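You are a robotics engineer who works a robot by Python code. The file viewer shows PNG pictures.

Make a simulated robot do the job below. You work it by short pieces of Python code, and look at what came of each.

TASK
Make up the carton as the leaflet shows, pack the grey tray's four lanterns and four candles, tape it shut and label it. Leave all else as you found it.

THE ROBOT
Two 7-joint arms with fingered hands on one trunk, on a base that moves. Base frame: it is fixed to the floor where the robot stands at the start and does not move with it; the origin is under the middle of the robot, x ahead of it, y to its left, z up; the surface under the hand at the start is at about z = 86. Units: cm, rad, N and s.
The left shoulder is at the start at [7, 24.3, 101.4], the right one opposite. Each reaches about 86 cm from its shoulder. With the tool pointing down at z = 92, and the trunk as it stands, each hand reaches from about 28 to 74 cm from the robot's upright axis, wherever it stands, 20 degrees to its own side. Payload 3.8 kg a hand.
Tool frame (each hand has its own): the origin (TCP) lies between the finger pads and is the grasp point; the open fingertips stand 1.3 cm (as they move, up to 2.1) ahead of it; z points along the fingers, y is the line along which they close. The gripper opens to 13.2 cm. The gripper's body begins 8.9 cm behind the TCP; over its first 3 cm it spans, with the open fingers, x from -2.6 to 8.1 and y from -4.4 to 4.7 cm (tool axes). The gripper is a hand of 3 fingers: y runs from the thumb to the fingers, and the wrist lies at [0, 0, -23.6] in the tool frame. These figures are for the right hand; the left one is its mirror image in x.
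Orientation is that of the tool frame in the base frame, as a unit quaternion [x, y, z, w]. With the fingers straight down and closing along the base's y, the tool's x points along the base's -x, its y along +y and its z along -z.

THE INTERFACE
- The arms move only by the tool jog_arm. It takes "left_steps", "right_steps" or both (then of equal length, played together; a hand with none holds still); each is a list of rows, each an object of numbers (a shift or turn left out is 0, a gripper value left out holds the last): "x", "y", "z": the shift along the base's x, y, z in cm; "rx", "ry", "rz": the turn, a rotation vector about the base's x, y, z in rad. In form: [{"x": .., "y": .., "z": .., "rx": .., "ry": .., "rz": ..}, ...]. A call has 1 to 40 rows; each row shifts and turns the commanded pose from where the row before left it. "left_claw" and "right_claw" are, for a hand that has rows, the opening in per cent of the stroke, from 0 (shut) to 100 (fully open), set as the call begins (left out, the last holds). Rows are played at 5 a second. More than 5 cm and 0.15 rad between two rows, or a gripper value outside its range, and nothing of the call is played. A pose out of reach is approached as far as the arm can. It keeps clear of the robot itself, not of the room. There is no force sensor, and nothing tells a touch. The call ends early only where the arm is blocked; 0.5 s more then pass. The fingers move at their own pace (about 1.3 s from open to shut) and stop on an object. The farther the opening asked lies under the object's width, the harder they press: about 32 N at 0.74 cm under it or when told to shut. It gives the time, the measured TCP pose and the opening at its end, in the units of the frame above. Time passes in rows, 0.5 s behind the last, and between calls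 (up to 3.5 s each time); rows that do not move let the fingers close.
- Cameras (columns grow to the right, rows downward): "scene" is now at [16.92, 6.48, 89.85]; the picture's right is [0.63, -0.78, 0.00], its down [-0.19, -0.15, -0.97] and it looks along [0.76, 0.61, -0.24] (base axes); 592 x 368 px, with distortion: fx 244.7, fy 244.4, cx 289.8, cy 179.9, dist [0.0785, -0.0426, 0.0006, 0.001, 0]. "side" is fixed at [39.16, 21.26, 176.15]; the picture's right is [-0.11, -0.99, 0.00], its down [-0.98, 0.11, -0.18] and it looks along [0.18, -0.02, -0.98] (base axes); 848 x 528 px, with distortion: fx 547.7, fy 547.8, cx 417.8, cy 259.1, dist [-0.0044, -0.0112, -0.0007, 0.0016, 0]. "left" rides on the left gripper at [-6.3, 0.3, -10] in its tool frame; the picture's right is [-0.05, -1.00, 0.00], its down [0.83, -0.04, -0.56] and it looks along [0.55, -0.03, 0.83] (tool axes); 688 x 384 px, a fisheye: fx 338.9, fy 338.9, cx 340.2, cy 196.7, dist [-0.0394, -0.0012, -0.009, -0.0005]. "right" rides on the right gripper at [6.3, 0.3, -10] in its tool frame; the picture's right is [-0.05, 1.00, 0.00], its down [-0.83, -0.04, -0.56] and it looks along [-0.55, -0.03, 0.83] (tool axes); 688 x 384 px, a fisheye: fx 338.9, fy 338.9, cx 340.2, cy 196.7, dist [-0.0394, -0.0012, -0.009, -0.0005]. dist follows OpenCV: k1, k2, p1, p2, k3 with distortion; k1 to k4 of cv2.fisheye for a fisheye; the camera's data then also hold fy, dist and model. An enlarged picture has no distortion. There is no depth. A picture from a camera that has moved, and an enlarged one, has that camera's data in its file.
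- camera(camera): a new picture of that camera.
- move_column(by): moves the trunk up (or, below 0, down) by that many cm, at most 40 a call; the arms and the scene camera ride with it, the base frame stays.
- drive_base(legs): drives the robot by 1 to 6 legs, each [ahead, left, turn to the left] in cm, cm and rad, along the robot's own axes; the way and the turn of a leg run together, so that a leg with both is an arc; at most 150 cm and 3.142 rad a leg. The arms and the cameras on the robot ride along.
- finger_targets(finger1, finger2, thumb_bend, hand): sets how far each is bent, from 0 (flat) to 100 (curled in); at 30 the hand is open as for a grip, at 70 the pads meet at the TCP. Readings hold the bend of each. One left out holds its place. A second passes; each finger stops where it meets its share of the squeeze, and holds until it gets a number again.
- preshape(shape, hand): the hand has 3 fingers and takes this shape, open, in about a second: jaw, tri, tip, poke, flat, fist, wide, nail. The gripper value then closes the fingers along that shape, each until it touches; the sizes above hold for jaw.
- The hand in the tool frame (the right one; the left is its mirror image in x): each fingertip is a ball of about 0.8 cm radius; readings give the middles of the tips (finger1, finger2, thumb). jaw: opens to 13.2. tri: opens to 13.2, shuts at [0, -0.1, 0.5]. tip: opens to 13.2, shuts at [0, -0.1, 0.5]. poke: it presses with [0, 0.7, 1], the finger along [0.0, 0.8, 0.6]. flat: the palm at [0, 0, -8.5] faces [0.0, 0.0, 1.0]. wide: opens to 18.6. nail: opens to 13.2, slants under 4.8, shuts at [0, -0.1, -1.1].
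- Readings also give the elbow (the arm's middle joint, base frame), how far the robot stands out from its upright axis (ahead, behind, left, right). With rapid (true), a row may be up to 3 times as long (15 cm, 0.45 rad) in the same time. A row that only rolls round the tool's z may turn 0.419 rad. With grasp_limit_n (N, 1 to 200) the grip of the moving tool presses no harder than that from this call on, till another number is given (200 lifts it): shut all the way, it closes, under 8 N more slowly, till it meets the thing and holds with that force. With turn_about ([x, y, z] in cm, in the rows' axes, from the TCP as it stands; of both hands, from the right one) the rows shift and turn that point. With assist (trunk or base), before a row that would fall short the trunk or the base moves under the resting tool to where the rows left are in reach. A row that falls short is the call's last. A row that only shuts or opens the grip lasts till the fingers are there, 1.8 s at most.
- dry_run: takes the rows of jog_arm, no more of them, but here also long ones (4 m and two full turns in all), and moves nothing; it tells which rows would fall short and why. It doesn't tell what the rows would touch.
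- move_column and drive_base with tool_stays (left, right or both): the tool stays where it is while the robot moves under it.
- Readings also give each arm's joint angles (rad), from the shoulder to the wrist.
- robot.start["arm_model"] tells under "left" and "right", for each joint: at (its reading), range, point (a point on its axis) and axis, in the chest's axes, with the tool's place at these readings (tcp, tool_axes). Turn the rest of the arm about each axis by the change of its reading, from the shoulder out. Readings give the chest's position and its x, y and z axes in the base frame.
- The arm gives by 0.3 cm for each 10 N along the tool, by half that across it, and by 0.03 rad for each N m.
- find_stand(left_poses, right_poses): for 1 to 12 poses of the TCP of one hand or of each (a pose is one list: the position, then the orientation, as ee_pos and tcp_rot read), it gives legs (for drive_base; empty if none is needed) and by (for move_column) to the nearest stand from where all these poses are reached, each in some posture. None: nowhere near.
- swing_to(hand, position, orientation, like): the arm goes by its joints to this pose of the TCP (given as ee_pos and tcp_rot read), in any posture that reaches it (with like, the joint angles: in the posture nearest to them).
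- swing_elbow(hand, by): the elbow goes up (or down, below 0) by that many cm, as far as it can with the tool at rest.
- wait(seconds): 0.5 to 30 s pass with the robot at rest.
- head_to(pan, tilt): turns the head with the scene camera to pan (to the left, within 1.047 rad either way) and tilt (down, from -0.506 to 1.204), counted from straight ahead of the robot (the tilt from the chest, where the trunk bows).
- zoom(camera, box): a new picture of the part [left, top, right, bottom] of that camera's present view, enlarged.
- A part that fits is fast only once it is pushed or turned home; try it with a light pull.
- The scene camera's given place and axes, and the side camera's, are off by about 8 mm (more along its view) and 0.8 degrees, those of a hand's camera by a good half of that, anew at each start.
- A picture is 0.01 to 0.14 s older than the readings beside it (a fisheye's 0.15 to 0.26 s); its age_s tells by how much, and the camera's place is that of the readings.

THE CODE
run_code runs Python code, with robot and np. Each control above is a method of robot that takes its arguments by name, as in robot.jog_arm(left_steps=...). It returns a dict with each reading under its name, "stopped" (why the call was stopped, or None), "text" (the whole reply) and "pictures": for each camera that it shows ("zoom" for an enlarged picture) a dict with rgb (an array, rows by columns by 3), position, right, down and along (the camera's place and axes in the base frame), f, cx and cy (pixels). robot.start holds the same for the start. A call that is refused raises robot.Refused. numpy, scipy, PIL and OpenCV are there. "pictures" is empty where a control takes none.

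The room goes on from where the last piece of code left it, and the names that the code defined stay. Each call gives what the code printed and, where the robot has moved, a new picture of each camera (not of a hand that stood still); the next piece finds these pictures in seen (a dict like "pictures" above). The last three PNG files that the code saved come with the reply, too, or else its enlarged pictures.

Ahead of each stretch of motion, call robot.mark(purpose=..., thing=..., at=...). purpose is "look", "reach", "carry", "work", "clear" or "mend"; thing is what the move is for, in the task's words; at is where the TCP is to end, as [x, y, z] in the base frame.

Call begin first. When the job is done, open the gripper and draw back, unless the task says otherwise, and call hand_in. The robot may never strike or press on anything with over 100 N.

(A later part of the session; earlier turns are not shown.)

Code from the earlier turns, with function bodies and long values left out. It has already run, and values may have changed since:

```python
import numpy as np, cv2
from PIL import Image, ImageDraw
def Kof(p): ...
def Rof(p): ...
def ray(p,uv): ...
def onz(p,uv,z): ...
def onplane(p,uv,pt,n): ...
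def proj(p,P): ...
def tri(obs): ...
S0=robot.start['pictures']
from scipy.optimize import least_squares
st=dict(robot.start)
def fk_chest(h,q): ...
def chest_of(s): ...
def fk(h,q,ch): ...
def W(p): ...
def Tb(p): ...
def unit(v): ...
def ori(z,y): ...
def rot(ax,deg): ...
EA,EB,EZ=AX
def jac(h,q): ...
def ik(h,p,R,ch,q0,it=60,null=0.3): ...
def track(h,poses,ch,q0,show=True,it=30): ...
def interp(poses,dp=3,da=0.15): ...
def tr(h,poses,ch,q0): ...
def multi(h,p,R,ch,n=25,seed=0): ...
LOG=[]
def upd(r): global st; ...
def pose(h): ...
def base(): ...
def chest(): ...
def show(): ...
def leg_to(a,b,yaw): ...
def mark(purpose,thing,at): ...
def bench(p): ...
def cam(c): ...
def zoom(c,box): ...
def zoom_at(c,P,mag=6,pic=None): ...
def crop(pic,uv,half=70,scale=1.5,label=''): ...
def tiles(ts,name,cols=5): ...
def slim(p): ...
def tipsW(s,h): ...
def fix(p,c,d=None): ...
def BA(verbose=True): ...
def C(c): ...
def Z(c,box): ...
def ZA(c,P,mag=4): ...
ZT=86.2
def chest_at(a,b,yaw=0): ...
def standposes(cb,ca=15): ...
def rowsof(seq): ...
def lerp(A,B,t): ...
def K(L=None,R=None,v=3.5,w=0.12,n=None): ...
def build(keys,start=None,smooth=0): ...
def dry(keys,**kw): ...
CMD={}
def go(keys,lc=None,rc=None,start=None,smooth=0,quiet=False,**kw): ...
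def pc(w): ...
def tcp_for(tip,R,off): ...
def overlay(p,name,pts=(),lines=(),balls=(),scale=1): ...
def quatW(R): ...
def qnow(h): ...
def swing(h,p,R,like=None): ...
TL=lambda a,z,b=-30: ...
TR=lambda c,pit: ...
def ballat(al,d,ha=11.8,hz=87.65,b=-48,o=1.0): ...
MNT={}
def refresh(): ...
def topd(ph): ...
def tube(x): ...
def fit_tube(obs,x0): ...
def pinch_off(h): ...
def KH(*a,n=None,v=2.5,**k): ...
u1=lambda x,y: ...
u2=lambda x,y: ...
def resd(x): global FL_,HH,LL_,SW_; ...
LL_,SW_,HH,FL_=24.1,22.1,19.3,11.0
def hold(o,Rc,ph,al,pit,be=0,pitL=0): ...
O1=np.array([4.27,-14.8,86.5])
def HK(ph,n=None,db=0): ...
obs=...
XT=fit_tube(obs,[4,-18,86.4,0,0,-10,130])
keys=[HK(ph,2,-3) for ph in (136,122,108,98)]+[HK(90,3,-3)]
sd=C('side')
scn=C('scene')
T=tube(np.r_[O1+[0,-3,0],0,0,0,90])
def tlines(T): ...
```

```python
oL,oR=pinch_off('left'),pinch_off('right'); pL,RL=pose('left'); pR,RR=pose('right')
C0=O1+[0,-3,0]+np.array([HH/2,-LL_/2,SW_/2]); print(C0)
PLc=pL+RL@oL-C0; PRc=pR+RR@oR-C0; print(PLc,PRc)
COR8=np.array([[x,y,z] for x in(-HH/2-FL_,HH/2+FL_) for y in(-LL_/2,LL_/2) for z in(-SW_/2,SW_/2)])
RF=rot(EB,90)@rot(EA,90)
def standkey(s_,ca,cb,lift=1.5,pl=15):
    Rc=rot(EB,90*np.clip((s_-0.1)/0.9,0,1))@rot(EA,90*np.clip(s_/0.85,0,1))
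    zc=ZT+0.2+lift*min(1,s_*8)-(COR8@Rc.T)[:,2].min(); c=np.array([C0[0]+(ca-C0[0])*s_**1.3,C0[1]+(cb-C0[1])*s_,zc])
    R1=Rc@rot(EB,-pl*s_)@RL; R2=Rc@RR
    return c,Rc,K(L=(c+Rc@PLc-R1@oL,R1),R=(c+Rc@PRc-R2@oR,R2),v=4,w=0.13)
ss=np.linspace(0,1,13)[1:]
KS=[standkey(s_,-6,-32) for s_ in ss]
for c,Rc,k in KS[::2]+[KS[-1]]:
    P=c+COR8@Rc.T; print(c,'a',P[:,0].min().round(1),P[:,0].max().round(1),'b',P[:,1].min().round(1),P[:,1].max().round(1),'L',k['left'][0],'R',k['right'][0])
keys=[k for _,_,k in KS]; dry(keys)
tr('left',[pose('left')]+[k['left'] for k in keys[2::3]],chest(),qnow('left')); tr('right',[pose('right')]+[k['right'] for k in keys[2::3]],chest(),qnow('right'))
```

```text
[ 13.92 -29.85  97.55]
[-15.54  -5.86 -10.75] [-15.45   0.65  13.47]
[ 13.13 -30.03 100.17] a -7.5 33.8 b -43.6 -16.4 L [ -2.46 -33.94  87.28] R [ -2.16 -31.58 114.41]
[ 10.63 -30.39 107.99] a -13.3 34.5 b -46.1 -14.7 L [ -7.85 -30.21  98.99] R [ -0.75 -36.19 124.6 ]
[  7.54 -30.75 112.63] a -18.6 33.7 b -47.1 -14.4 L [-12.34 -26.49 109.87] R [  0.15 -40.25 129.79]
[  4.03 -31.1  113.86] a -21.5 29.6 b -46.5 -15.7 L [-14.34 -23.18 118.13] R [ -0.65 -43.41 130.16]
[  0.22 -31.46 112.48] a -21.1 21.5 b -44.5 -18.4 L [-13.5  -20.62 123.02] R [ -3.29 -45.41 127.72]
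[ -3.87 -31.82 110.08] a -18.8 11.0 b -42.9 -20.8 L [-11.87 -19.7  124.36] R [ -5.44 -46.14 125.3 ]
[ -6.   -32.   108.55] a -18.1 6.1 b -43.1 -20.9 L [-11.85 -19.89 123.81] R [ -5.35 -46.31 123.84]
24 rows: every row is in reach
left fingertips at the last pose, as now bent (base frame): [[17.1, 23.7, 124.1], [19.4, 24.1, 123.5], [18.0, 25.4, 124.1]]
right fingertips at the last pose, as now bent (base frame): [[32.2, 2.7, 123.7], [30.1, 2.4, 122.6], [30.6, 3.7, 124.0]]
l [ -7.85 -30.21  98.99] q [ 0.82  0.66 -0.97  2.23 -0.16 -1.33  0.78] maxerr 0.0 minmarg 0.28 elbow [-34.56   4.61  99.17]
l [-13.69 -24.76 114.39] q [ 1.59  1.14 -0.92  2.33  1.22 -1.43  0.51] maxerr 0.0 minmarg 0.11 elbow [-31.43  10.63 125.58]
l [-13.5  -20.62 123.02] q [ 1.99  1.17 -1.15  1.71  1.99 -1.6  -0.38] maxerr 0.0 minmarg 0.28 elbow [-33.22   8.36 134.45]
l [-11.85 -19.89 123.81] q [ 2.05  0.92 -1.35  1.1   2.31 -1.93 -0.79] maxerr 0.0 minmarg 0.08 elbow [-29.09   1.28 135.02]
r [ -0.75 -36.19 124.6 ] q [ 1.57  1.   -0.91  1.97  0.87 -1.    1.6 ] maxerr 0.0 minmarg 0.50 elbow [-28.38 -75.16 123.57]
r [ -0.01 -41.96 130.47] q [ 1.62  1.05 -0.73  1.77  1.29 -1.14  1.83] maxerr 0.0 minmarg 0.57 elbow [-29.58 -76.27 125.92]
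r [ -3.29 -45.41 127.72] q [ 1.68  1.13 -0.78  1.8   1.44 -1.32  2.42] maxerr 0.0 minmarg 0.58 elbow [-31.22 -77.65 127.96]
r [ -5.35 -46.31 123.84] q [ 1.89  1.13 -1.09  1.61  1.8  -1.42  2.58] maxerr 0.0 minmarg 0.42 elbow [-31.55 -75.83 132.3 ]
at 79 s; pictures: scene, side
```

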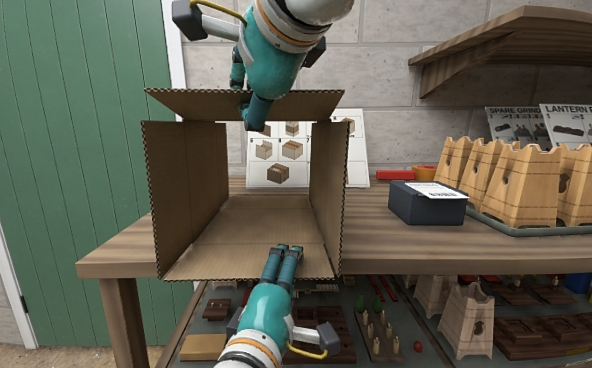

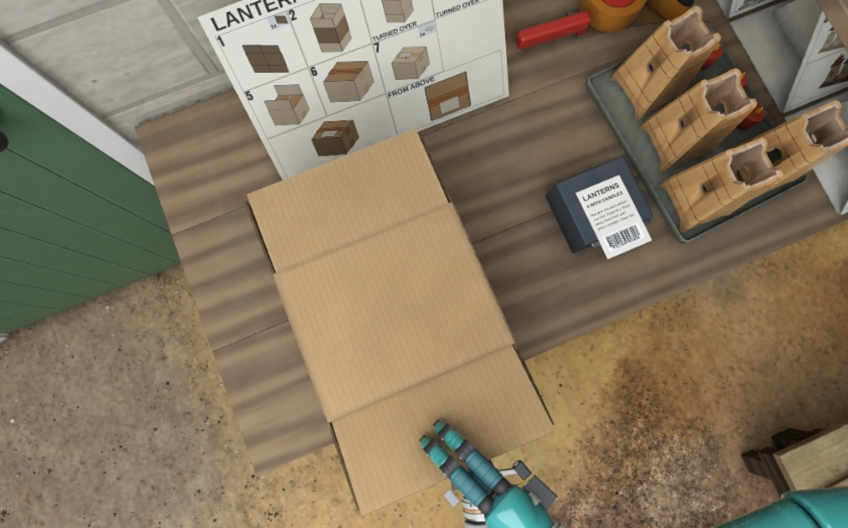

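```python
mark('carry','carton',keys[-1]['right'][0])
go(keys,smooth=1); refresh(); print(st['left_fingertips'],st['right_fingertips']); show()
# standing model: centre of the section, yaw, shear angle; corners named near/far, left/right
def box(x,lv):
    R=rot(EZ,x[3]); ph=np.radians(x[4]); u=np.array([LL_,0,0]); v=SW_*np.array([-np.cos(ph),-np.sin(ph),0]); P={}
    for k,(i,j) in dict(NL=(-.5,-.5),FL=(.5,-.5),NR=(-.5,.5),FR=(.5,.5)).items():
        for n,z in lv.items(): P[k+n]=np.array(x[:3])+R@(i*u+j*v)+[0,0,z]
    return P
LV={'0':0,'1':FL_,'2':FL_+HH,'3':2*FL_+HH}
def blines(B,lv='0123'): return [(B[a+n],B[b+n]) for n in lv for a,b in(('NL','FL'),('FL','FR'),('FR','NR'),('NR','NL'))]+[(B[a+lv[0]],B[a+lv[-1]]) for a in('NL','FL','FR','NR')]
B=box([-6,-32,87.9,0,90],LV); sd=C('side'); scn=C('scene'); overlay(sd,'o1.png',lines=blines(B)); overlay(scn,'o2.png',lines=blines(B),scale=1.5)
```

```text
left err [0.21 0.05 0.03] 0.1 deg
right err [-0.32  0.18 -0.49] 0.5 deg
settled left [-0.22  0.08 -0.04]
settled right [ 0.28 -0.13  0.06]
[[-1.22, 2.14, 0.55], [1.2, 1.87, 0.44], [-0.04, 0.78, -0.45]] [[1.23, -0.15, 0.33], [-1.18, -0.1, 0.35], [-0.01, -1.54, 0.03]]
left [-11.86 -19.76 123.8 ] z [-0.26 -0.25 -0.93] y [ 0.   -0.97  0.26] w 0.64 q [ 2.    0.91 -1.25  1.09  2.25 -1.97 -0.76] elb [-28.5    1.29 133.99]
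right [ -5.4  -46.27 123.41] z [ 0.39  0.33 -0.86] y [ 0.06 -0.94 -0.34] w 0.81 q [ 1.81  1.1  -0.97  1.62  1.74 -1.48  2.6 ] elb [-30.45 -75.62 130.21]
base [-58.1  -34.37   0.23] trunk [-48.1, 0.1] t 84.8
at 85 s; pictures: scene, right, left, side, o1.png, o2.png
```

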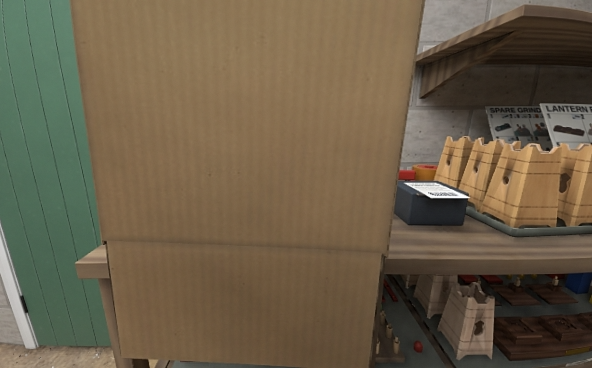

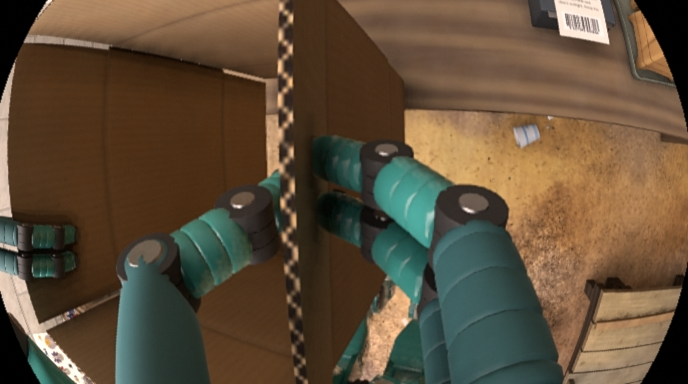

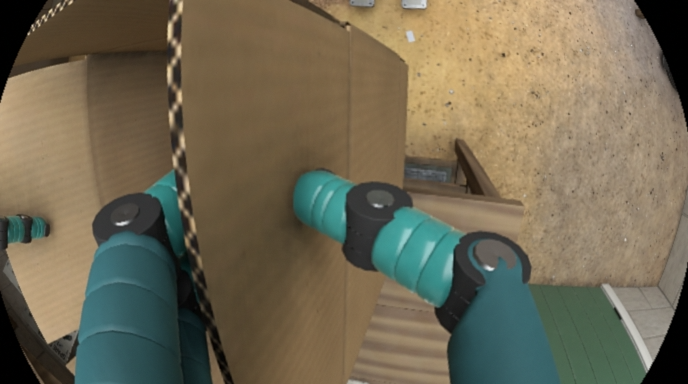

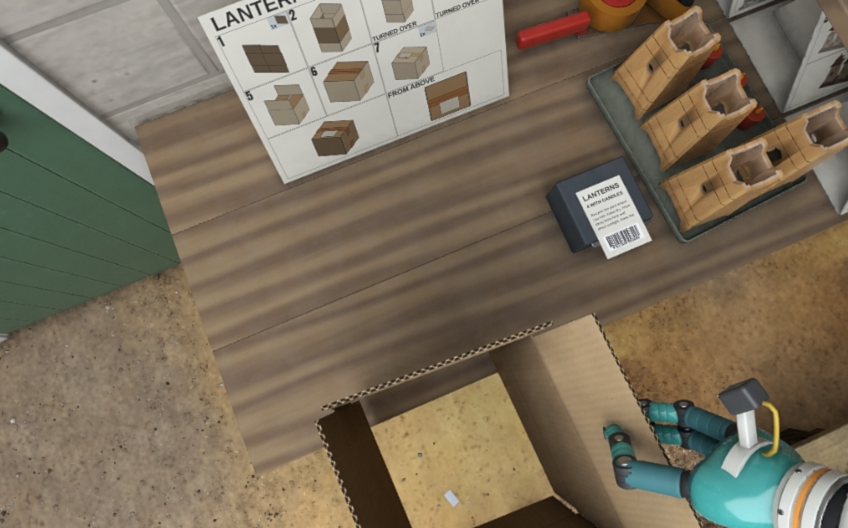

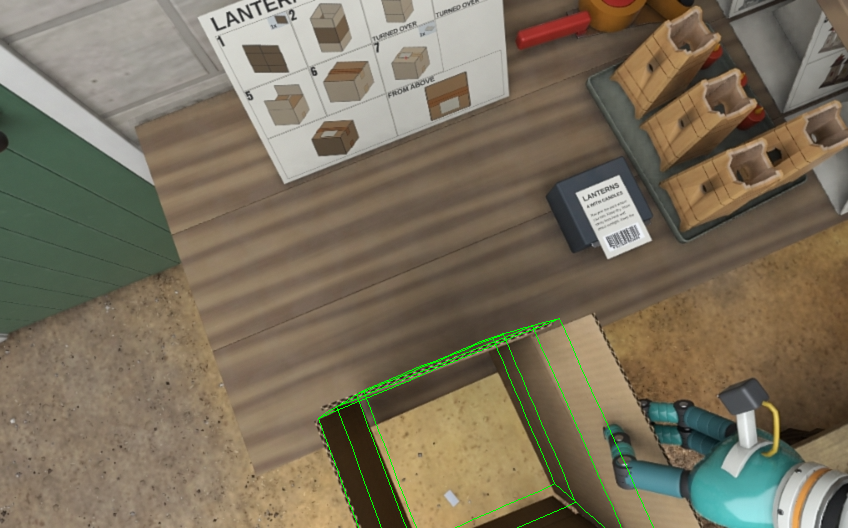

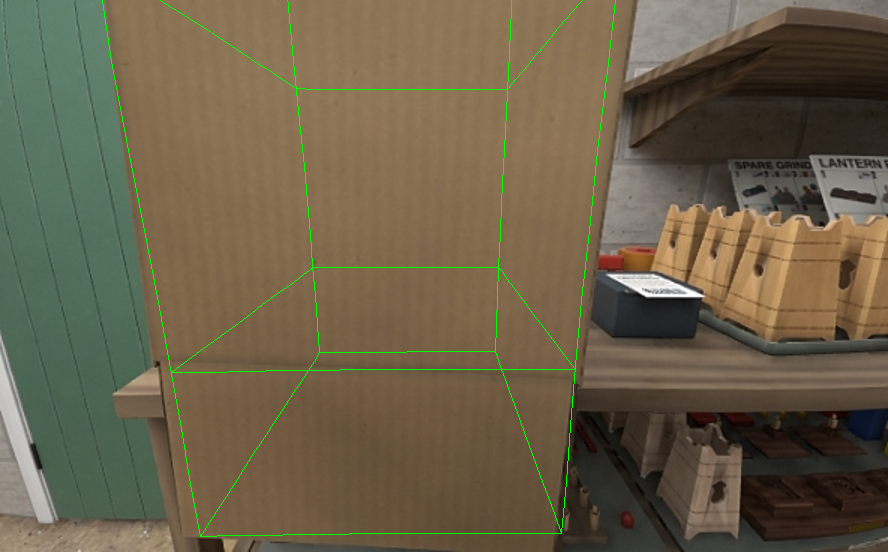

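```python
def drive(a,b,yaw,**kw):
    r=upd(robot.drive_base(legs=[leg_to(a,b,yaw)],**kw)); LOG.append(r['text']); print('base',np.array(base())); return r
mark('carry','carton',pose('right')[0]+[22.5,0,-1.5])
drive(-35.6,-34.3,0); refresh(); show()
scn=C('scene'); sd=C('side'); f1=Z('scene',[150,200,450,368])
```

```text
base [-35.72 -34.09   0.34]
settled left [-0.14  0.04 -0.13]
settled right [ 0.2  -0.09 -0.06]
left [ 10.22 -19.65 123.61] z [-0.25 -0.25 -0.93] y [ 0.   -0.97  0.26] w 0.64 q [ 2.    0.91 -1.25  1.1   2.25 -1.97 -0.76] elb [ -6.15   1.49 133.79]
right [ 16.81 -46.2  123.38] z [ 0.39  0.33 -0.86] y [ 0.06 -0.94 -0.34] w 0.82 q [ 1.81  1.1  -0.97  1.62  1.74 -1.48  2.6 ] elb [ -8.44 -75.46 130.8 ]
base [-35.72 -34.09   0.34] trunk [-48.1, 0.1] t 87.1
at 87 s; pictures: scene, right, left, side, 309_zoom.png
```

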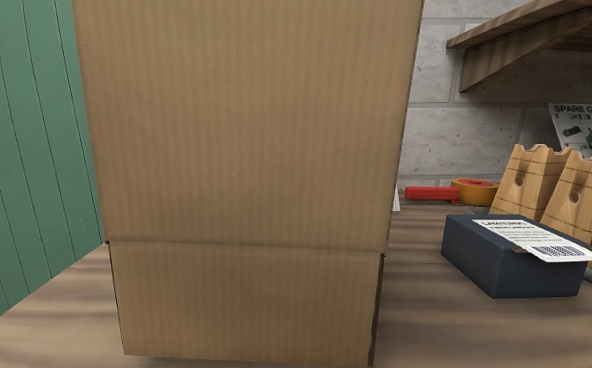

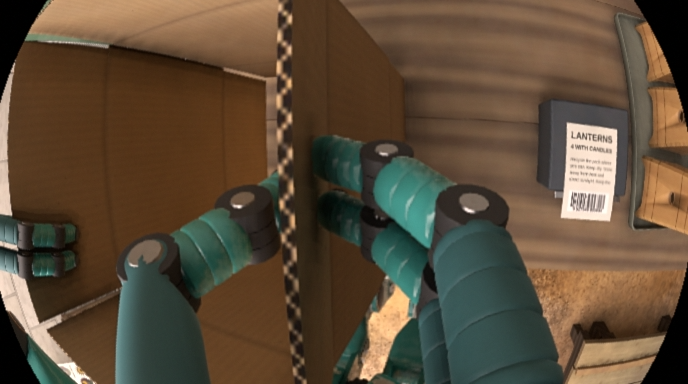

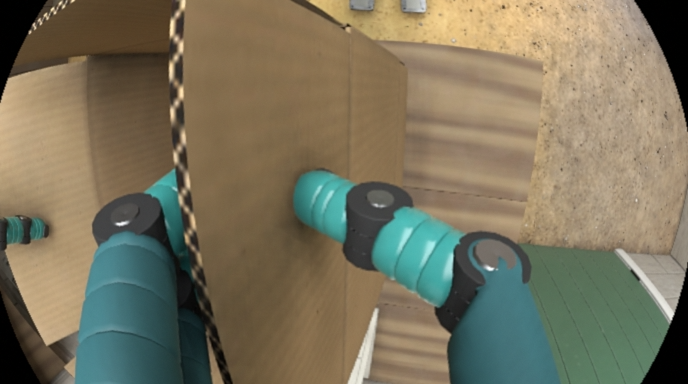

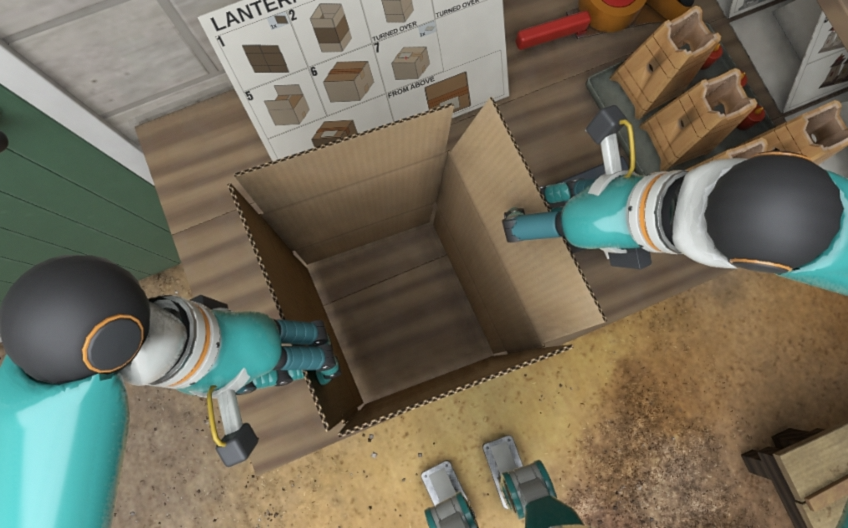

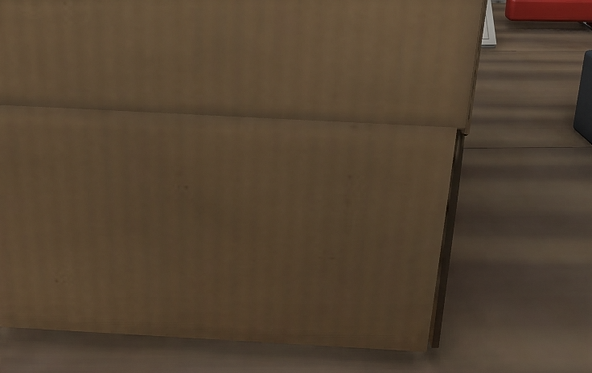

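```python
def box(x,lv=None):
    lv=lv or LV; R=rot(EZ,x[3]); ph=np.radians(x[4]); u=np.array([LL_,0,0]); v=SW_*np.array([-np.cos(ph),-np.sin(ph),0]); P={}
    if len(x)>5: R=rot(EA,x[5])@rot(EB,x[6])@R
    for k,(i,j) in dict(NL=(-.5,-.5),FL=(.5,-.5),NR=(-.5,.5),FR=(.5,.5)).items():
        for n,z in lv.items(): P[k+n]=np.array(x[:3])+R@(i*u+j*v+[0,0,z])
    return P
def fit_box(obs,x0,lv=None,fixz=False):
    x0=np.array(x0,float)
    def f(x):
        B=box(x,lv); r=[(proj(p,B[k])-np.array(uv))/p['f']*np.linalg.norm(B[k]-p['position']) for p,k,uv in obs]
        return np.r_[np.concatenate(r),(x[2]-x0[2])*(30 if fixz else 0)]
    o=least_squares(f,x0,loss='soft_l1',f_scale=0.3); print('box',o.x,'res',np.abs(o.fun).max().round(2)); return o.x
obs=[(sd,'FL3',(229,180)),(sd,'FR3',(456,104)),(sd,'NL3',(334,438)),(sd,'NR3',(575,345)),(sd,'FR2',(447,152)),(sd,'NR2',(542,346)),(sd,'FL0',(305,264)),(sd,'FR0',(433,221)),(sd,'NR0',(495,354)),(sd,'NL0',(364,404)),
(scn,'NL1',(104,242)),(scn,'NR1',(387,256)),(scn,'NL0',(122,357)),(f1,'NR0',(438,351))]
XB=fit_box(obs,[16,-32,87.5,0,90,0,0]); B=box(XB)
for k in('NL0','FL0','FR0','NR0'): print(k,B[k])
```

```text
box [ 15.64 -30.83  87.98   2.05  86.26   1.75   0.39] res 0.4
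NL0 [  3.93 -20.22  88.38]
FL0 [ 28.01 -19.35  88.25]
FR0 [ 27.36 -41.43  87.58]
NR0 [  3.27 -42.3   87.72]
at 87 s; pictures: none, as the robot has not moved
```

```python
pL,RL=pose('left'); pR,RR=pose('right')
mark('carry','carton',pR+[0.9,0.8,-1.35])
go([K(L=pL+[-0.3,0.8,-1.0],R=pR+[0.9,0.6,-0.5],n=2),K(L=pL+[-0.4,1.0,-2.0],R=pR+[1.1,0.8,-1.35],n=3)])
g1=C('side')
go([K(R=CMD['right'],n=6)],start={'right':CMD['right']},rc=0,grasp_limit_n=3); refresh(); print(st['right_fingertips'],st['right_width'])
g2=C('side'); Image.fromarray(np.hstack([g1['rgb'][60:480,200:640],g2['rgb'][60:480,200:640]])).save('o1.png')
```

```text
left err [ 0.23 -0.06  0.12] 0.3 deg
right err [-0.27  0.11  0.33] 0.5 deg
right err [-0.16  0.19  0.07] 0.2 deg
settled left [-0.36  0.1   0.07]
settled right [ 0.18 -0.18 -0.01]
[[1.15, -0.18, 0.42], [-1.22, -0.17, 0.4], [0.01, -2.01, 0.3]] 0.7
at 90 s; pictures: scene, right, left, side, o1.png
```

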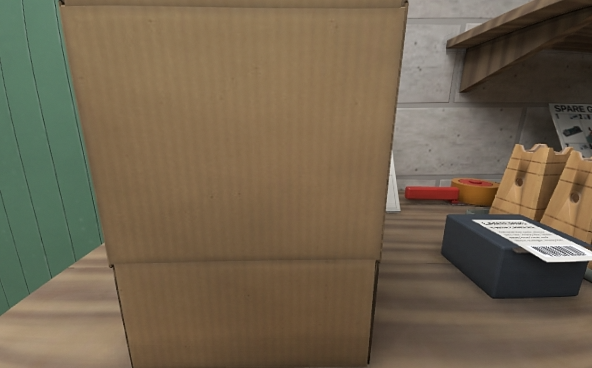

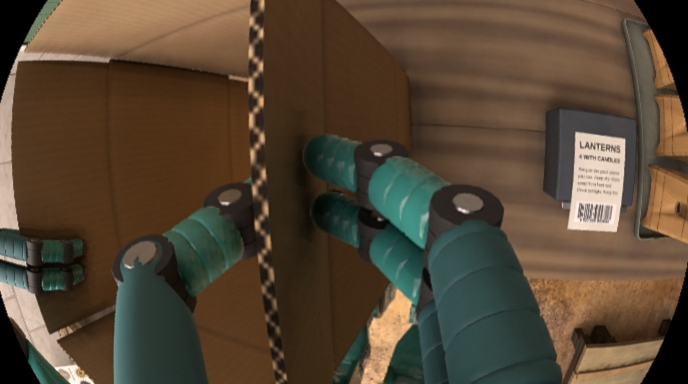

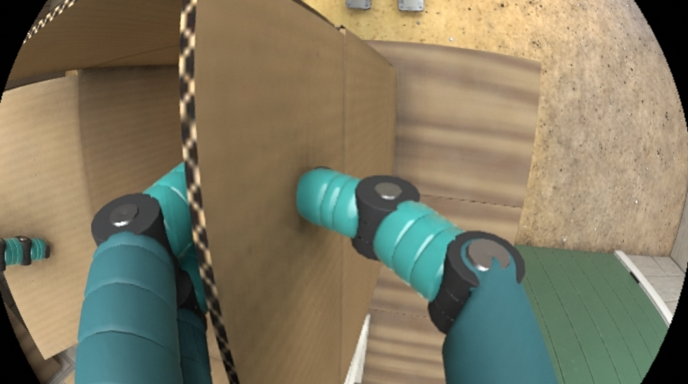

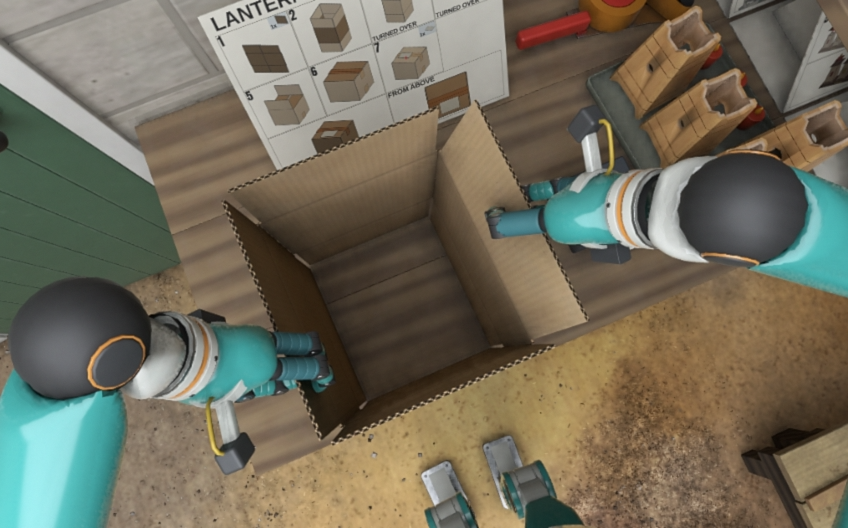

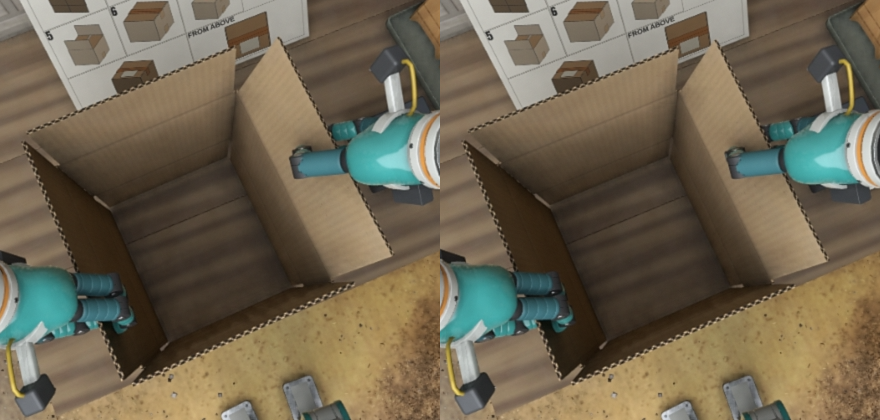

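```python
mark('clear','carton',CMD['right'][0])
p,R=CMD['right']
go([K(R=p-R[:,1]*1.5,n=3),K(R=p-R[:,1]*1.5,n=3)],start={'right':CMD['right']},rc=pc(7),grasp_limit_n=200); refresh(); print(st['right_fingertips'],st['right_width'])
```

```text
right err [-0.13  0.12  0.15] 0.2 deg
settled left [-0.18  0.01  0.02]
settled right [ 0.12 -0.16 -0.09]
[[1.21, 4.23, 0.51], [-1.24, 4.27, 0.58], [-0.01, -4.37, 0.41]] 6.93
at 92 s; pictures: scene, right, side
```

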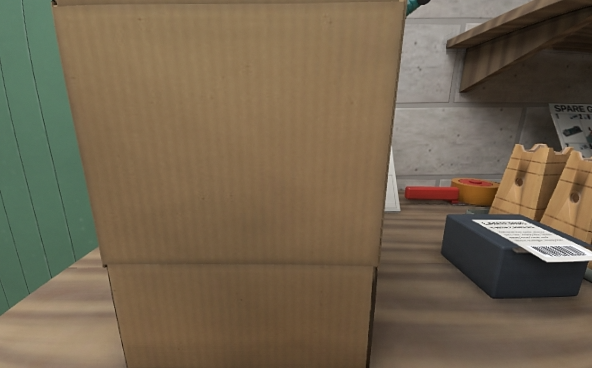

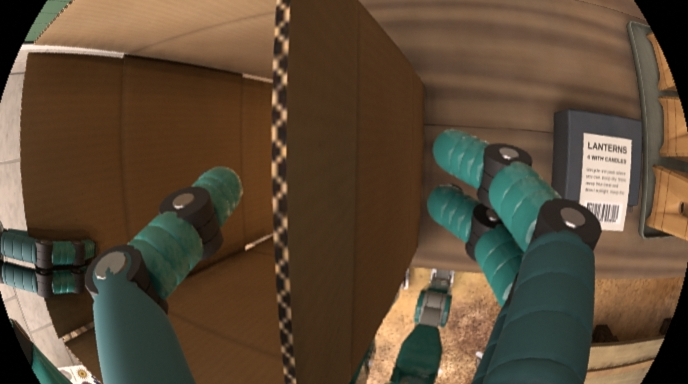

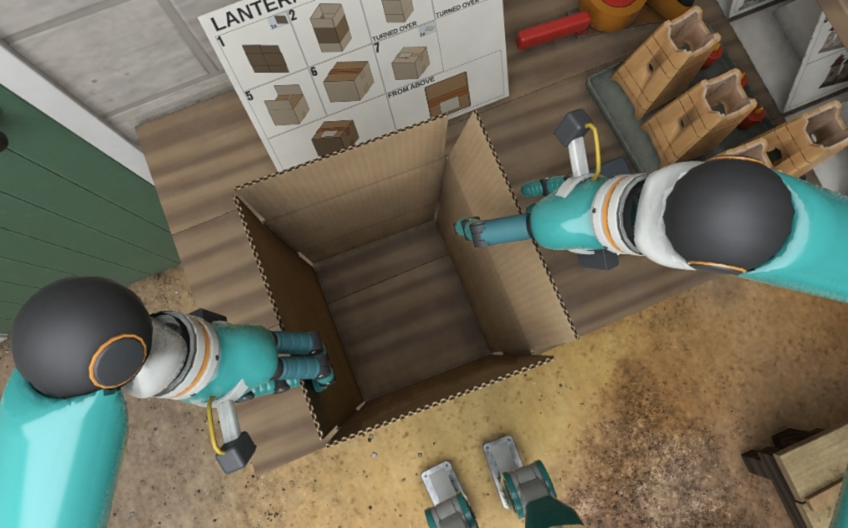

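```python
sd=C('side'); scn=C('scene'); f2=Z('side',[190,70,640,480]); Image.fromarray(f2['rgb']).resize((1696,1054),Image.BICUBIC).crop((280,0,1420,1054)).save('o1.png')
obs=[(sd,'FL3',(232,191)),(sd,'FR3',(449,113)),(sd,'NL3',(324,448)),(sd,'NR3',(557,358)),(sd,'FR2',(444,157)),(sd,'NR2',(532,355)),(sd,'FL0',(312,265)),(sd,'FR0',(437,222)),(sd,'NR0',(493,352)),(sd,'NL0',(366,402)),
(scn,'NL1',(103,266)),(scn,'NR1',(381,266)),(scn,'NL2',(53,4)),(scn,'NR2',(407,-1))]
XB=fit_box(obs,[16,-32,86.2,0,90,0,0]); B=box(XB)
for k in('NL0','FL0','FR0','NR0','NL2','FL2','FR2','NR2'): print(k,B[k])
print(onz(sd,[(474,111),(578,337)],127.2)); show()
```

```text
box [ 15.92 -31.3   86.26   0.29  88.27  -0.36  -0.56] res 0.58
NL0 [  4.15 -20.31  86.08]
FL0 [ 28.25 -20.19  86.32]
FR0 [ 27.69 -42.28  86.45]
NR0 [  3.59 -42.4   86.21]
NL2 [  3.86 -20.12 116.38]
FL2 [ 27.96 -20.   116.61]
FR2 [ 27.4  -42.09 116.75]
NR2 [  3.3  -42.21 116.51]
[[ 27.15 -44.32 127.2 ]
 [  3.84 -44.44 127.2 ]]
left [  9.93 -18.71 121.66] z [-0.25 -0.25 -0.93] y [ 0.   -0.97  0.26] w 0.69 q [ 1.95  0.96 -1.24  1.19  2.24 -1.92 -0.75] elb [ -6.56   3.16 132.86]
right [ 17.82 -44.03 122.6 ] z [ 0.39  0.33 -0.86] y [ 0.06 -0.94 -0.34] w 6.93 q [ 1.82  1.03 -0.99  1.59  1.7  -1.47  2.62] elb [ -7.06 -73.84 130.63]
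base [-35.71 -34.1    0.34] trunk [-48.1, 0.1] t 92.2
at 92 s; pictures: o1.png
```

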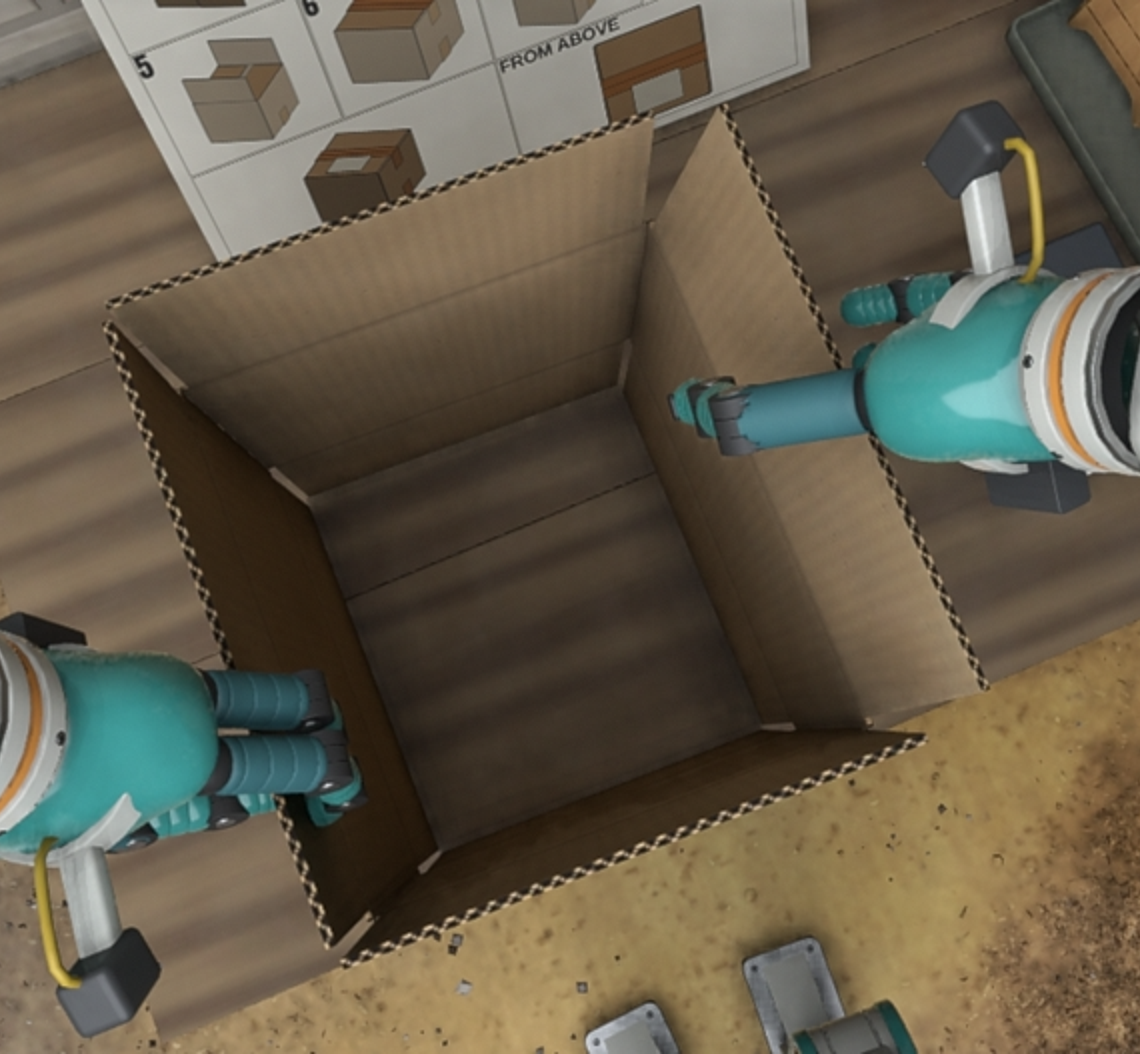

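```python
def toolR(pit,yaw,h='right',roll=0):
    # hand with its jaw line level and the camera on top, pointing 'yaw' left of ahead and 'pit' down
    R=ori(EA,-EB if h=='right' else EB); return rot(EZ,yaw)@rot(EB,pit)@rot(EA,roll)@R
offF=np.array([-1.2,0.8,0.6])
def farkey(th,d,pit,yaw,b,extra=0,n=None,ha=27.65,hz=116.25):
    t=np.radians(th); o=1.0+extra+(0.3+(10.9-d)*np.tan(np.radians(90-pit-th)) if th<90-pit else 0)
    P=np.array([ha-d*np.sin(t)+o*np.cos(t),b,hz+d*np.cos(t)+o*np.sin(t)]); R=toolR(pit,yaw)
    return K(R=(tcp_for(P,R,offF),R),n=n,v=2.5)
p,R=pose('right')
k0=farkey(0,8.7,42,22,-30,extra=0.8)
pre=[K(R=(p-R[:,2]*4.5+[0,0,2.5],R)),K(R=([23,-38,131],toolR(50,30))),K(R=(k0['right'][0]+[0,0,3.5],k0['right'][1])),k0]
fold=[farkey(10,8.7,42,22,-30),farkey(25,8.7,45,22,-30),farkey(45,8.5,50,20,-30.5),farkey(65,8.3,56,20,-31),farkey(90,8,62,20,-32),farkey(112,7.6,68,18,-32.5),farkey(135,7.2,72,15,-33)]
dry(pre+fold)
tr('right',[pose('right')]+[k['right'] for k in pre+fold],chest(),qnow('right'))
for k in fold: print(k['right'][0]-k['right'][1][:,2]*23.6)
```

```text
28 rows: every row is in reach
right fingertips at the last pose, as now bent (base frame): [[57.2, 20.9, 112.8], [55.3, 19.7, 112.0], [51.7, 27.8, 112.5]]
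r [ 16.06 -45.52 128.97] q [ 2.06  1.11 -1.19  1.5   1.9  -1.47  2.54] maxerr 0.0 minmarg 0.41 elbow [-10.17 -74.08 136.1 ]
r [ 23. -38. 131.] q [ 2.1   0.87 -1.2   1.31  1.68 -1.34  2.03] maxerr 0.0 minmarg 0.56 elbow [ -6.68 -67.11 136.52]
r [ 32.22 -29.12 129.74] q [ 2.07  0.47 -1.15  0.83  1.38 -1.21  2.06] maxerr 0.0 minmarg 0.69 elbow [ -3.6  -54.99 133.72]
r [ 32.22 -29.12 126.24] q [ 1.99  0.5  -1.11  0.96  1.29 -1.21  2.14] maxerr 0.0 minmarg 0.80 elbow [ -2.58 -56.58 131.34]
r [ 29.14 -29.12 126.64] q [ 1.96  0.56 -1.06  1.15  1.23 -1.28  2.25] maxerr 0.0 minmarg 0.72 elbow [ -2.52 -58.69 131.1 ]
r [ 25.97 -29.1  126.3 ] q [ 1.95  0.58 -1.03  1.25  1.25 -1.37  2.31] maxerr 0.0 minmarg 0.63 elbow [ -2.63 -59.54 131.28]
r [ 22.57 -29.57 124.2 ] q [ 1.96  0.61 -1.06  1.36  1.31 -1.46  2.42] maxerr 0.0 minmarg 0.55 elbow [ -2.83 -60.38 131.63]
r [ 20.9  -30.02 121.83] q [ 1.97  0.62 -1.11  1.37  1.41 -1.49  2.43] maxerr 0.0 minmarg 0.52 elbow [ -2.91 -60.46 131.81]
r [ 20.11 -30.98 118.34] q [ 1.98  0.63 -1.21  1.37  1.52 -1.46  2.42] maxerr 0.0 minmarg 0.53 elbow [ -3.   -60.86 131.95]
r [ 20.83 -31.46 115.34] q [ 1.99  0.59 -1.3   1.25  1.62 -1.46  2.37] maxerr 0.0 minmarg 0.55 elbow [ -2.79 -59.36 131.76]
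r [ 22.57 -31.98 112.81] q [ 1.98  0.52 -1.36  1.1   1.66 -1.46  2.32] maxerr 0.0 minmarg 0.55 elbow [ -2.39 -57.4  130.82]
[ 12.88 -35.69 142.43]
[ 10.5  -35.35 142.98]
[  8.32 -34.75 142.28]
[  8.5  -34.54 141.4 ]
[  9.7  -34.77 139.18]
[ 12.42 -34.2  137.22]
[ 15.52 -33.87 135.25]
at 92 s; pictures: scene, side
```

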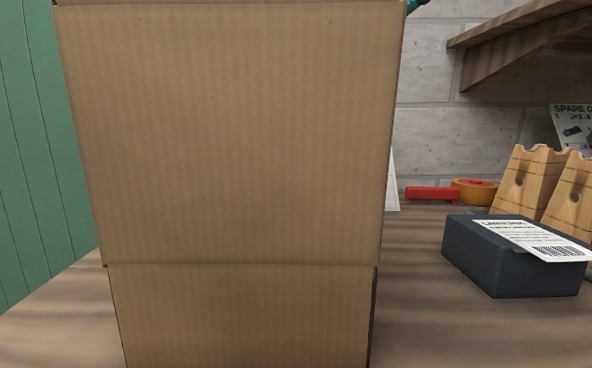

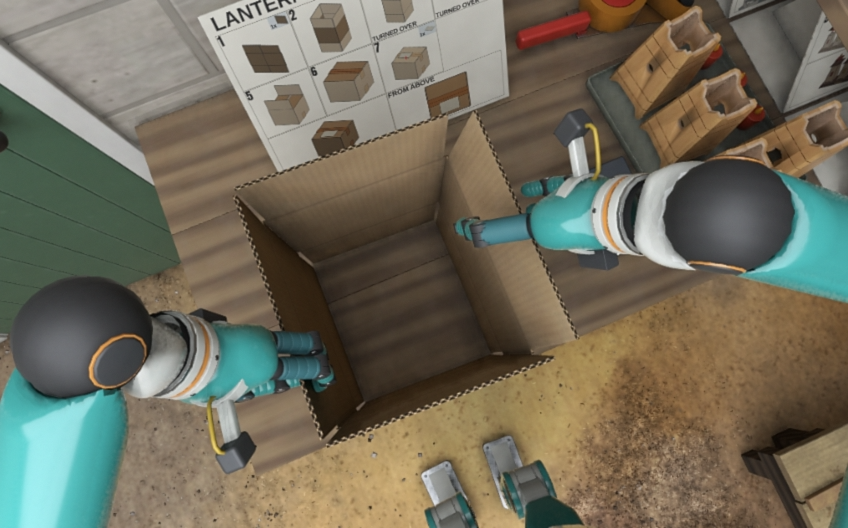

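```python
mark('reach','carton far short flap',k0['right'][0])
go(pre[:1],quiet=True)
go(pre[1:],rc=0,smooth=1,start={'right':CMD['right']})
mark('work','carton far short flap',fold[2]['right'][0])
go(fold[:3],start={'right':CMD['right']}); refresh(); print(st['right_fingertips'],st['left_fingertips'])
```

```text
right err [-0.32  0.21 -0.03] 0.3 deg
right err [-0.19  0.04  0.57] 0.8 deg
settled left [-0.08  0.13 -0.05]
settled right [ 0.18 -0.14 -0.01]
[[1.23, 0.08, 0.14], [-1.22, 0.05, 0.21], [0.07, 0.41, -0.01]] [[-1.23, 1.96, 0.42], [1.15, 2.09, 0.55], [-0.01, 0.7, -0.29]]
at 98 s; pictures: scene, right, side
```

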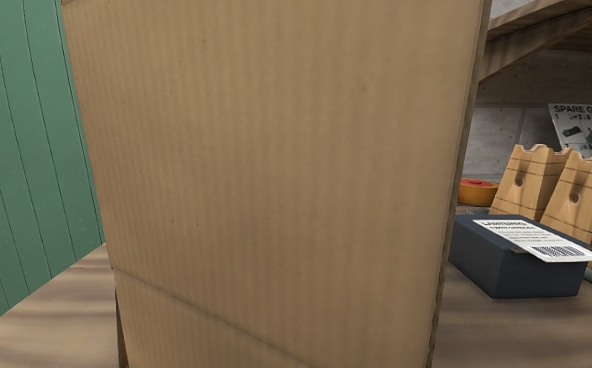

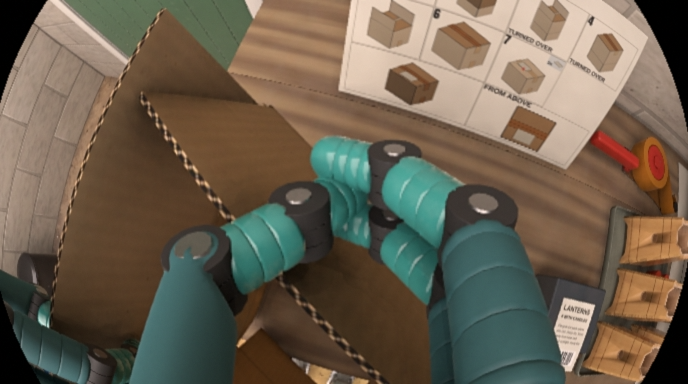

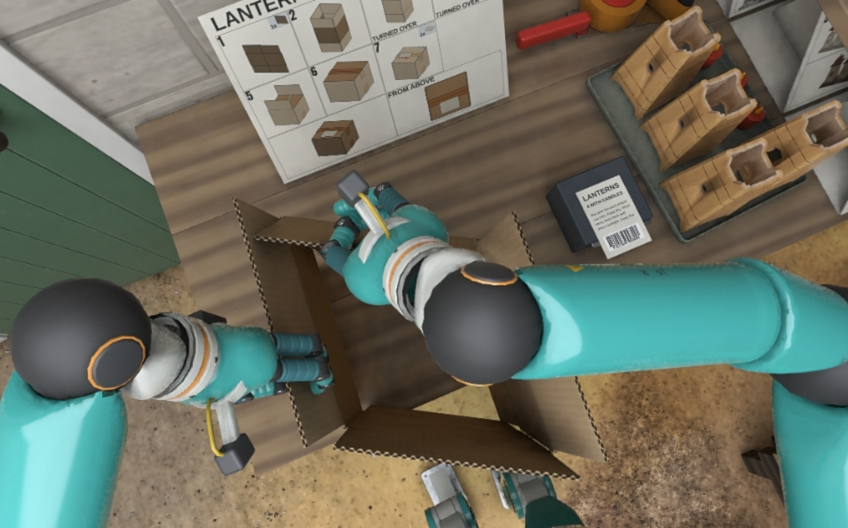

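```python
sd=C('side'); scn=C('scene')
obs=[(sd,'NL3',(335,446)),(sd,'NR3',(581,478)),(sd,'NR2',(553,451)),(sd,'FL2',(280,217)),(sd,'NL0',(366,405)),(sd,'FR2',(478,240)),(scn,'NL1',(110,266)),(scn,'NL2',(62,4))]
XB=fit_box(obs,[11,-30,86.2,0,60,0,0]); B=box(XB)
for k in('NL0','FL0','FR0','NR0','NL2','FL2','FR2','NR2'): print(k,B[k])
overlay(sd,'o1.png',lines=blines(B))
def pushkey(P,pit,yaw,n=None,v=2.5,h='right'):
    R=toolR(pit,yaw,h); t=(tcp_for(P,R,[0,0.2,0.2]),R); return K(R=t,n=n,v=v) if h=='right' else K(L=t,n=n,v=v)
keys=[pushkey([24,-31,130.5],50,22),pushkey([-3,-34,132],45,28,v=4),pushkey([-8,-33,129.5],38,28),pushkey([-7.5,-32,124.6],35,28),pushkey([-3.7,-31.5,124.6],35,25),pushkey([2.6,-32,124.6],35,22,v=1.5)]
dry(keys); tr('right',[pose('right')]+[k['right'] for k in keys],chest(),qnow('right'))
```

```text
box [ 10.76 -30.73  86.05  -3.65  64.8    0.78  -0.74] res 0.55
NL0 [  4.07 -20.29  86.11]
FL0 [ 28.12 -21.83  86.4 ]
FR0 [ 17.46 -41.18  86.  ]
NR0 [ -6.59 -39.64  85.71]
NL2 [  3.68 -20.7  116.4 ]
FL2 [ 27.73 -22.24 116.69]
FR2 [ 17.06 -41.59 116.29]
NR2 [ -6.98 -40.05 116.  ]
23 rows: right hand would fall short: row 13, 14, 15, 16 (row 13: joint 1, 7 at its end (1 is at the shoulder); short by 0.7 cm and 0.017 rad; another posture of the arm reaches the last pose; with assist the robot looks for a place from which the rows are in reach)
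right fingertips at the last pose, as now bent (base frame): [[35.2, 19.0, 125.0], [34.1, 18.1, 123.1], [34.7, 18.2, 124.2]]
r [ 23.81 -30.86 130.65] q [ 2.11  0.62 -1.13  1.14  1.48 -1.43  2.23] maxerr 0.0 minmarg 0.57 elbow [ -4.83 -59.29 135.92]
r [ -3.22 -33.89 132.14] q [ 2.42  1.08 -1.14  2.13  1.8  -1.4   2.84] maxerr 0.0 minmarg 0.16 elbow [-15.08 -71.04 143.7 ]
r [ -8.23 -32.9  129.62] q [ 2.97  1.14 -1.67  2.35  1.87 -0.99  3.  ] maxerr 0.5 minmarg 0.00 elbow [-26.56 -71.18 149.66]
r [ -7.74 -31.9  124.71] q [ 2.97  1.11 -1.79  2.41  1.79 -0.84  3.  ] maxerr 3.0 minmarg 0.00 elbow [-26.04 -70.18 150.  ]
r [ -3.93 -31.39 124.71] q [ 2.97  1.03 -1.89  2.32  1.75 -0.81  3.  ] maxerr 3.0 minmarg 0.00 elbow [-25.38 -67.84 150.78]
r [  2.37 -31.88 124.71] q [ 2.97  0.93 -2.07  2.21  1.69 -0.71  3.  ] maxerr 2.8 minmarg 0.00 elbow [-24.57 -65.22 151.37]
at 98 s; pictures: scene, side, o1.png
```

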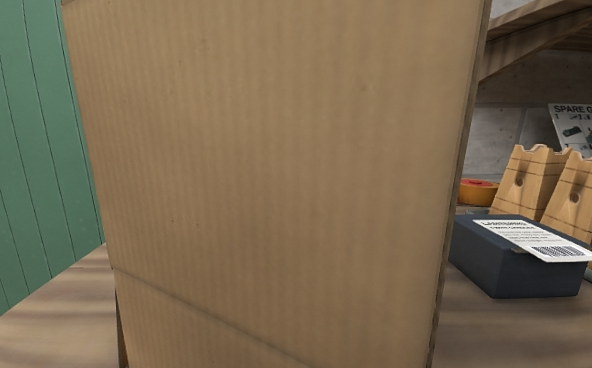

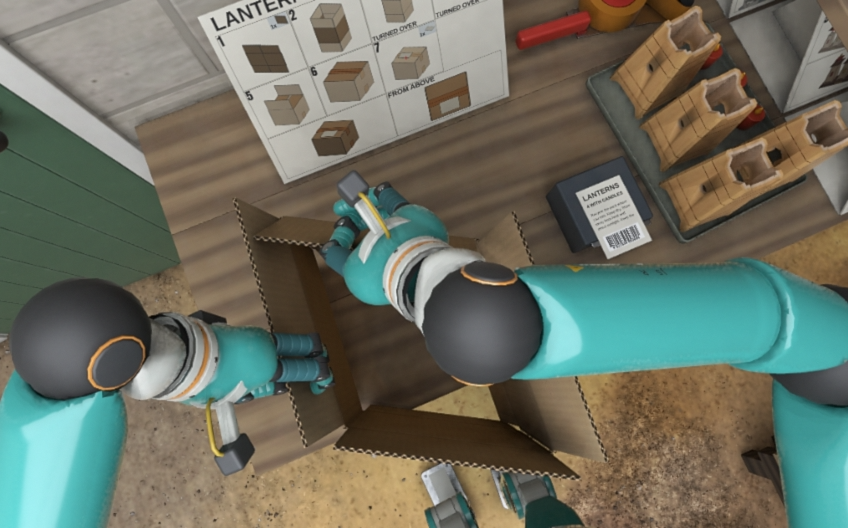

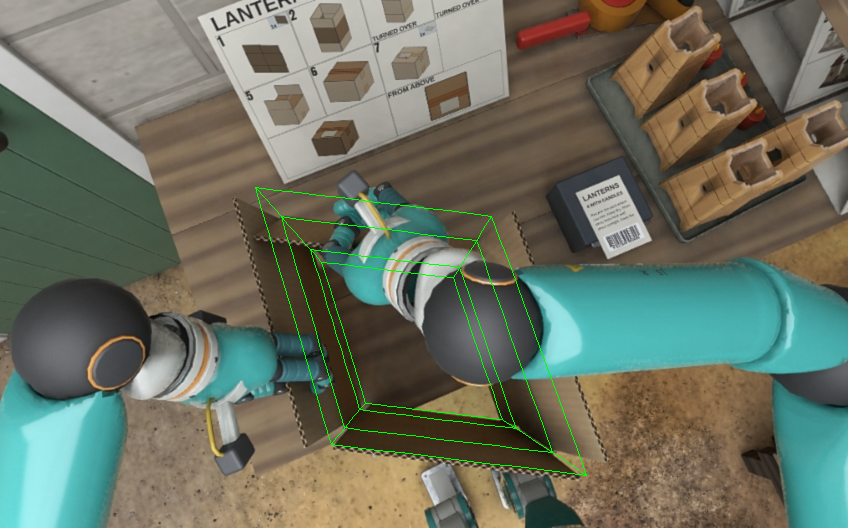

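```python
def tool_pt(uv,x):
    M=MNT['right']; p=dict(S0['right']); p['position']=M[0]; p['right'],p['down'],p['along']=M[1].T; return onplane(fix(p,'right'),uv,[x,0,0],EA)
print('open',tool_pt([(578,219),(549,157)],2.25),tool_pt([(119,267),(132,203)],1.05))
print('4cm',tool_pt([(547,208),(468,151)],2.25),tool_pt([(130,258),(214,197)],1.05))
print('shut',tool_pt([(480,201),(394,149)],2.25),tool_pt([(192,245),(297,195)],1.05))
def hand_spheres(h,p,R,w=0):
    sx=1 if h=='right' else -1; S=[]
    ty=np.interp(w,[0,4,13.2],[0.4,2.8,7.4]); my=np.interp(w,[0,4,13.2],[2.0,4.2,7.6]); mz=np.interp(w,[0,4,13.2],[-0.6,-0.7,-1.3]); ky=np.interp(w,[0,4,13.2],[3.9,5.4,6.4]); kz=np.interp(w,[0,4,13.2],[-2.9,-3.4,-4.3])
    for x,sg in((1.2,1),(-1.2,1),(0,-1)):
        P=[np.array([x,sg*ty,0.5]),np.array([x,sg*my,mz]),np.array([x,sg*ky,kz]),np.array([x,sg*2.8,-9.0])]
        S+=[(P[0],0.85,'tip'),(P[1],1.1,'f'),((P[1]+P[2])/2,1.0,'f'),(P[2],1.25,'f'),(P[2]*.67+P[3]*.33,1.1,'f'),(P[2]*.33+P[3]*.67,1.1,'f')]
    S+=[(np.array([0,y,-11.3]),2.9,'palm') for y in(-1.7,1.7)]+[(np.array([0,0,z]),r,'wrist') for z,r in((-15,3.6),(-18.5,3.4),(-23.6,4.6))]
    S+=[(np.array([6.6,0.3+y,-10.6]),1.7,'cam') for y in(-0.5,0.5)]+[(np.array([4,0.3,-11.8]),1.2,'cam')]+[(np.array([-3.4,y,-12]),1.3,'hous') for y in(-1.2,1.2)]
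    return [(np.array(p)+R@(c*[sx,1,1]),r,n) for c,r,n in S]
def arm_spheres(h,q,ch):
    pts=fk(h,q,ch)[2]; return [(pts[5]+(pts[3]-pts[5])*t,4.6,'fore') for t in np.linspace(0.15,1,7)]
def dmin(A,B_):
    a=np.array([x[0] for x in A]);b=np.array([x[0] for x in B_]); d=np.linalg.norm(a[:,None]-b[None],axis=2)-np.array([x[1] for x in A])[:,None]-np.array([x[1] for x in B_])[None]
    i,j=np.unravel_index(d.argmin(),d.shape); return round(float(d[i,j]),1),A[i][2],B_[j][2]
def drect(A,rect,skip=()):
    o,u,v=[np.array(x,float) for x in rect]; best=(99,'')
    for c,r,n in A:
        if n in skip: continue
        s_=np.clip((c-o)@u/(u@u),0,1); t=np.clip((c-o)@v/(v@v),0,1); d=np.linalg.norm(c-o-s_*u-t*v)-r
        if d<best[0]: best=(round(float(d),1),n)
    return best
sd=C('side'); im=Image.fromarray(sd['rgb']); d=ImageDraw.Draw(im)
for h in('left','right'):
    for c,r,n in hand_spheres(h,*pose(h))+arm_spheres(h,qnow(h),chest()):
        u,v=proj(sd,c); rr=sd['f']*r/((c-sd['position'])@sd['along']); d.ellipse([u-rr,v-rr,u+rr,v+rr],outline=(255,255,0))
im.save('o1.png')
```

```text
open [[ 2.25  5.5  -5.38]
 [ 2.25  6.37 -2.45]] [[ 1.05 -5.59 -5.16]
 [ 1.05 -6.86 -2.14]]
4cm [[ 2.25  4.84 -4.89]
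 [ 2.25  3.77 -2.07]] [[ 1.05 -5.39 -4.8 ]
 [ 1.05 -3.67 -2.01]]
shut [[ 2.25  3.25 -4.49]
 [ 2.25  1.69 -1.86]] [[ 1.05 -3.6  -4.22]
 [ 1.05 -1.06 -2.11]]
at 98 s; pictures: o1.png
```

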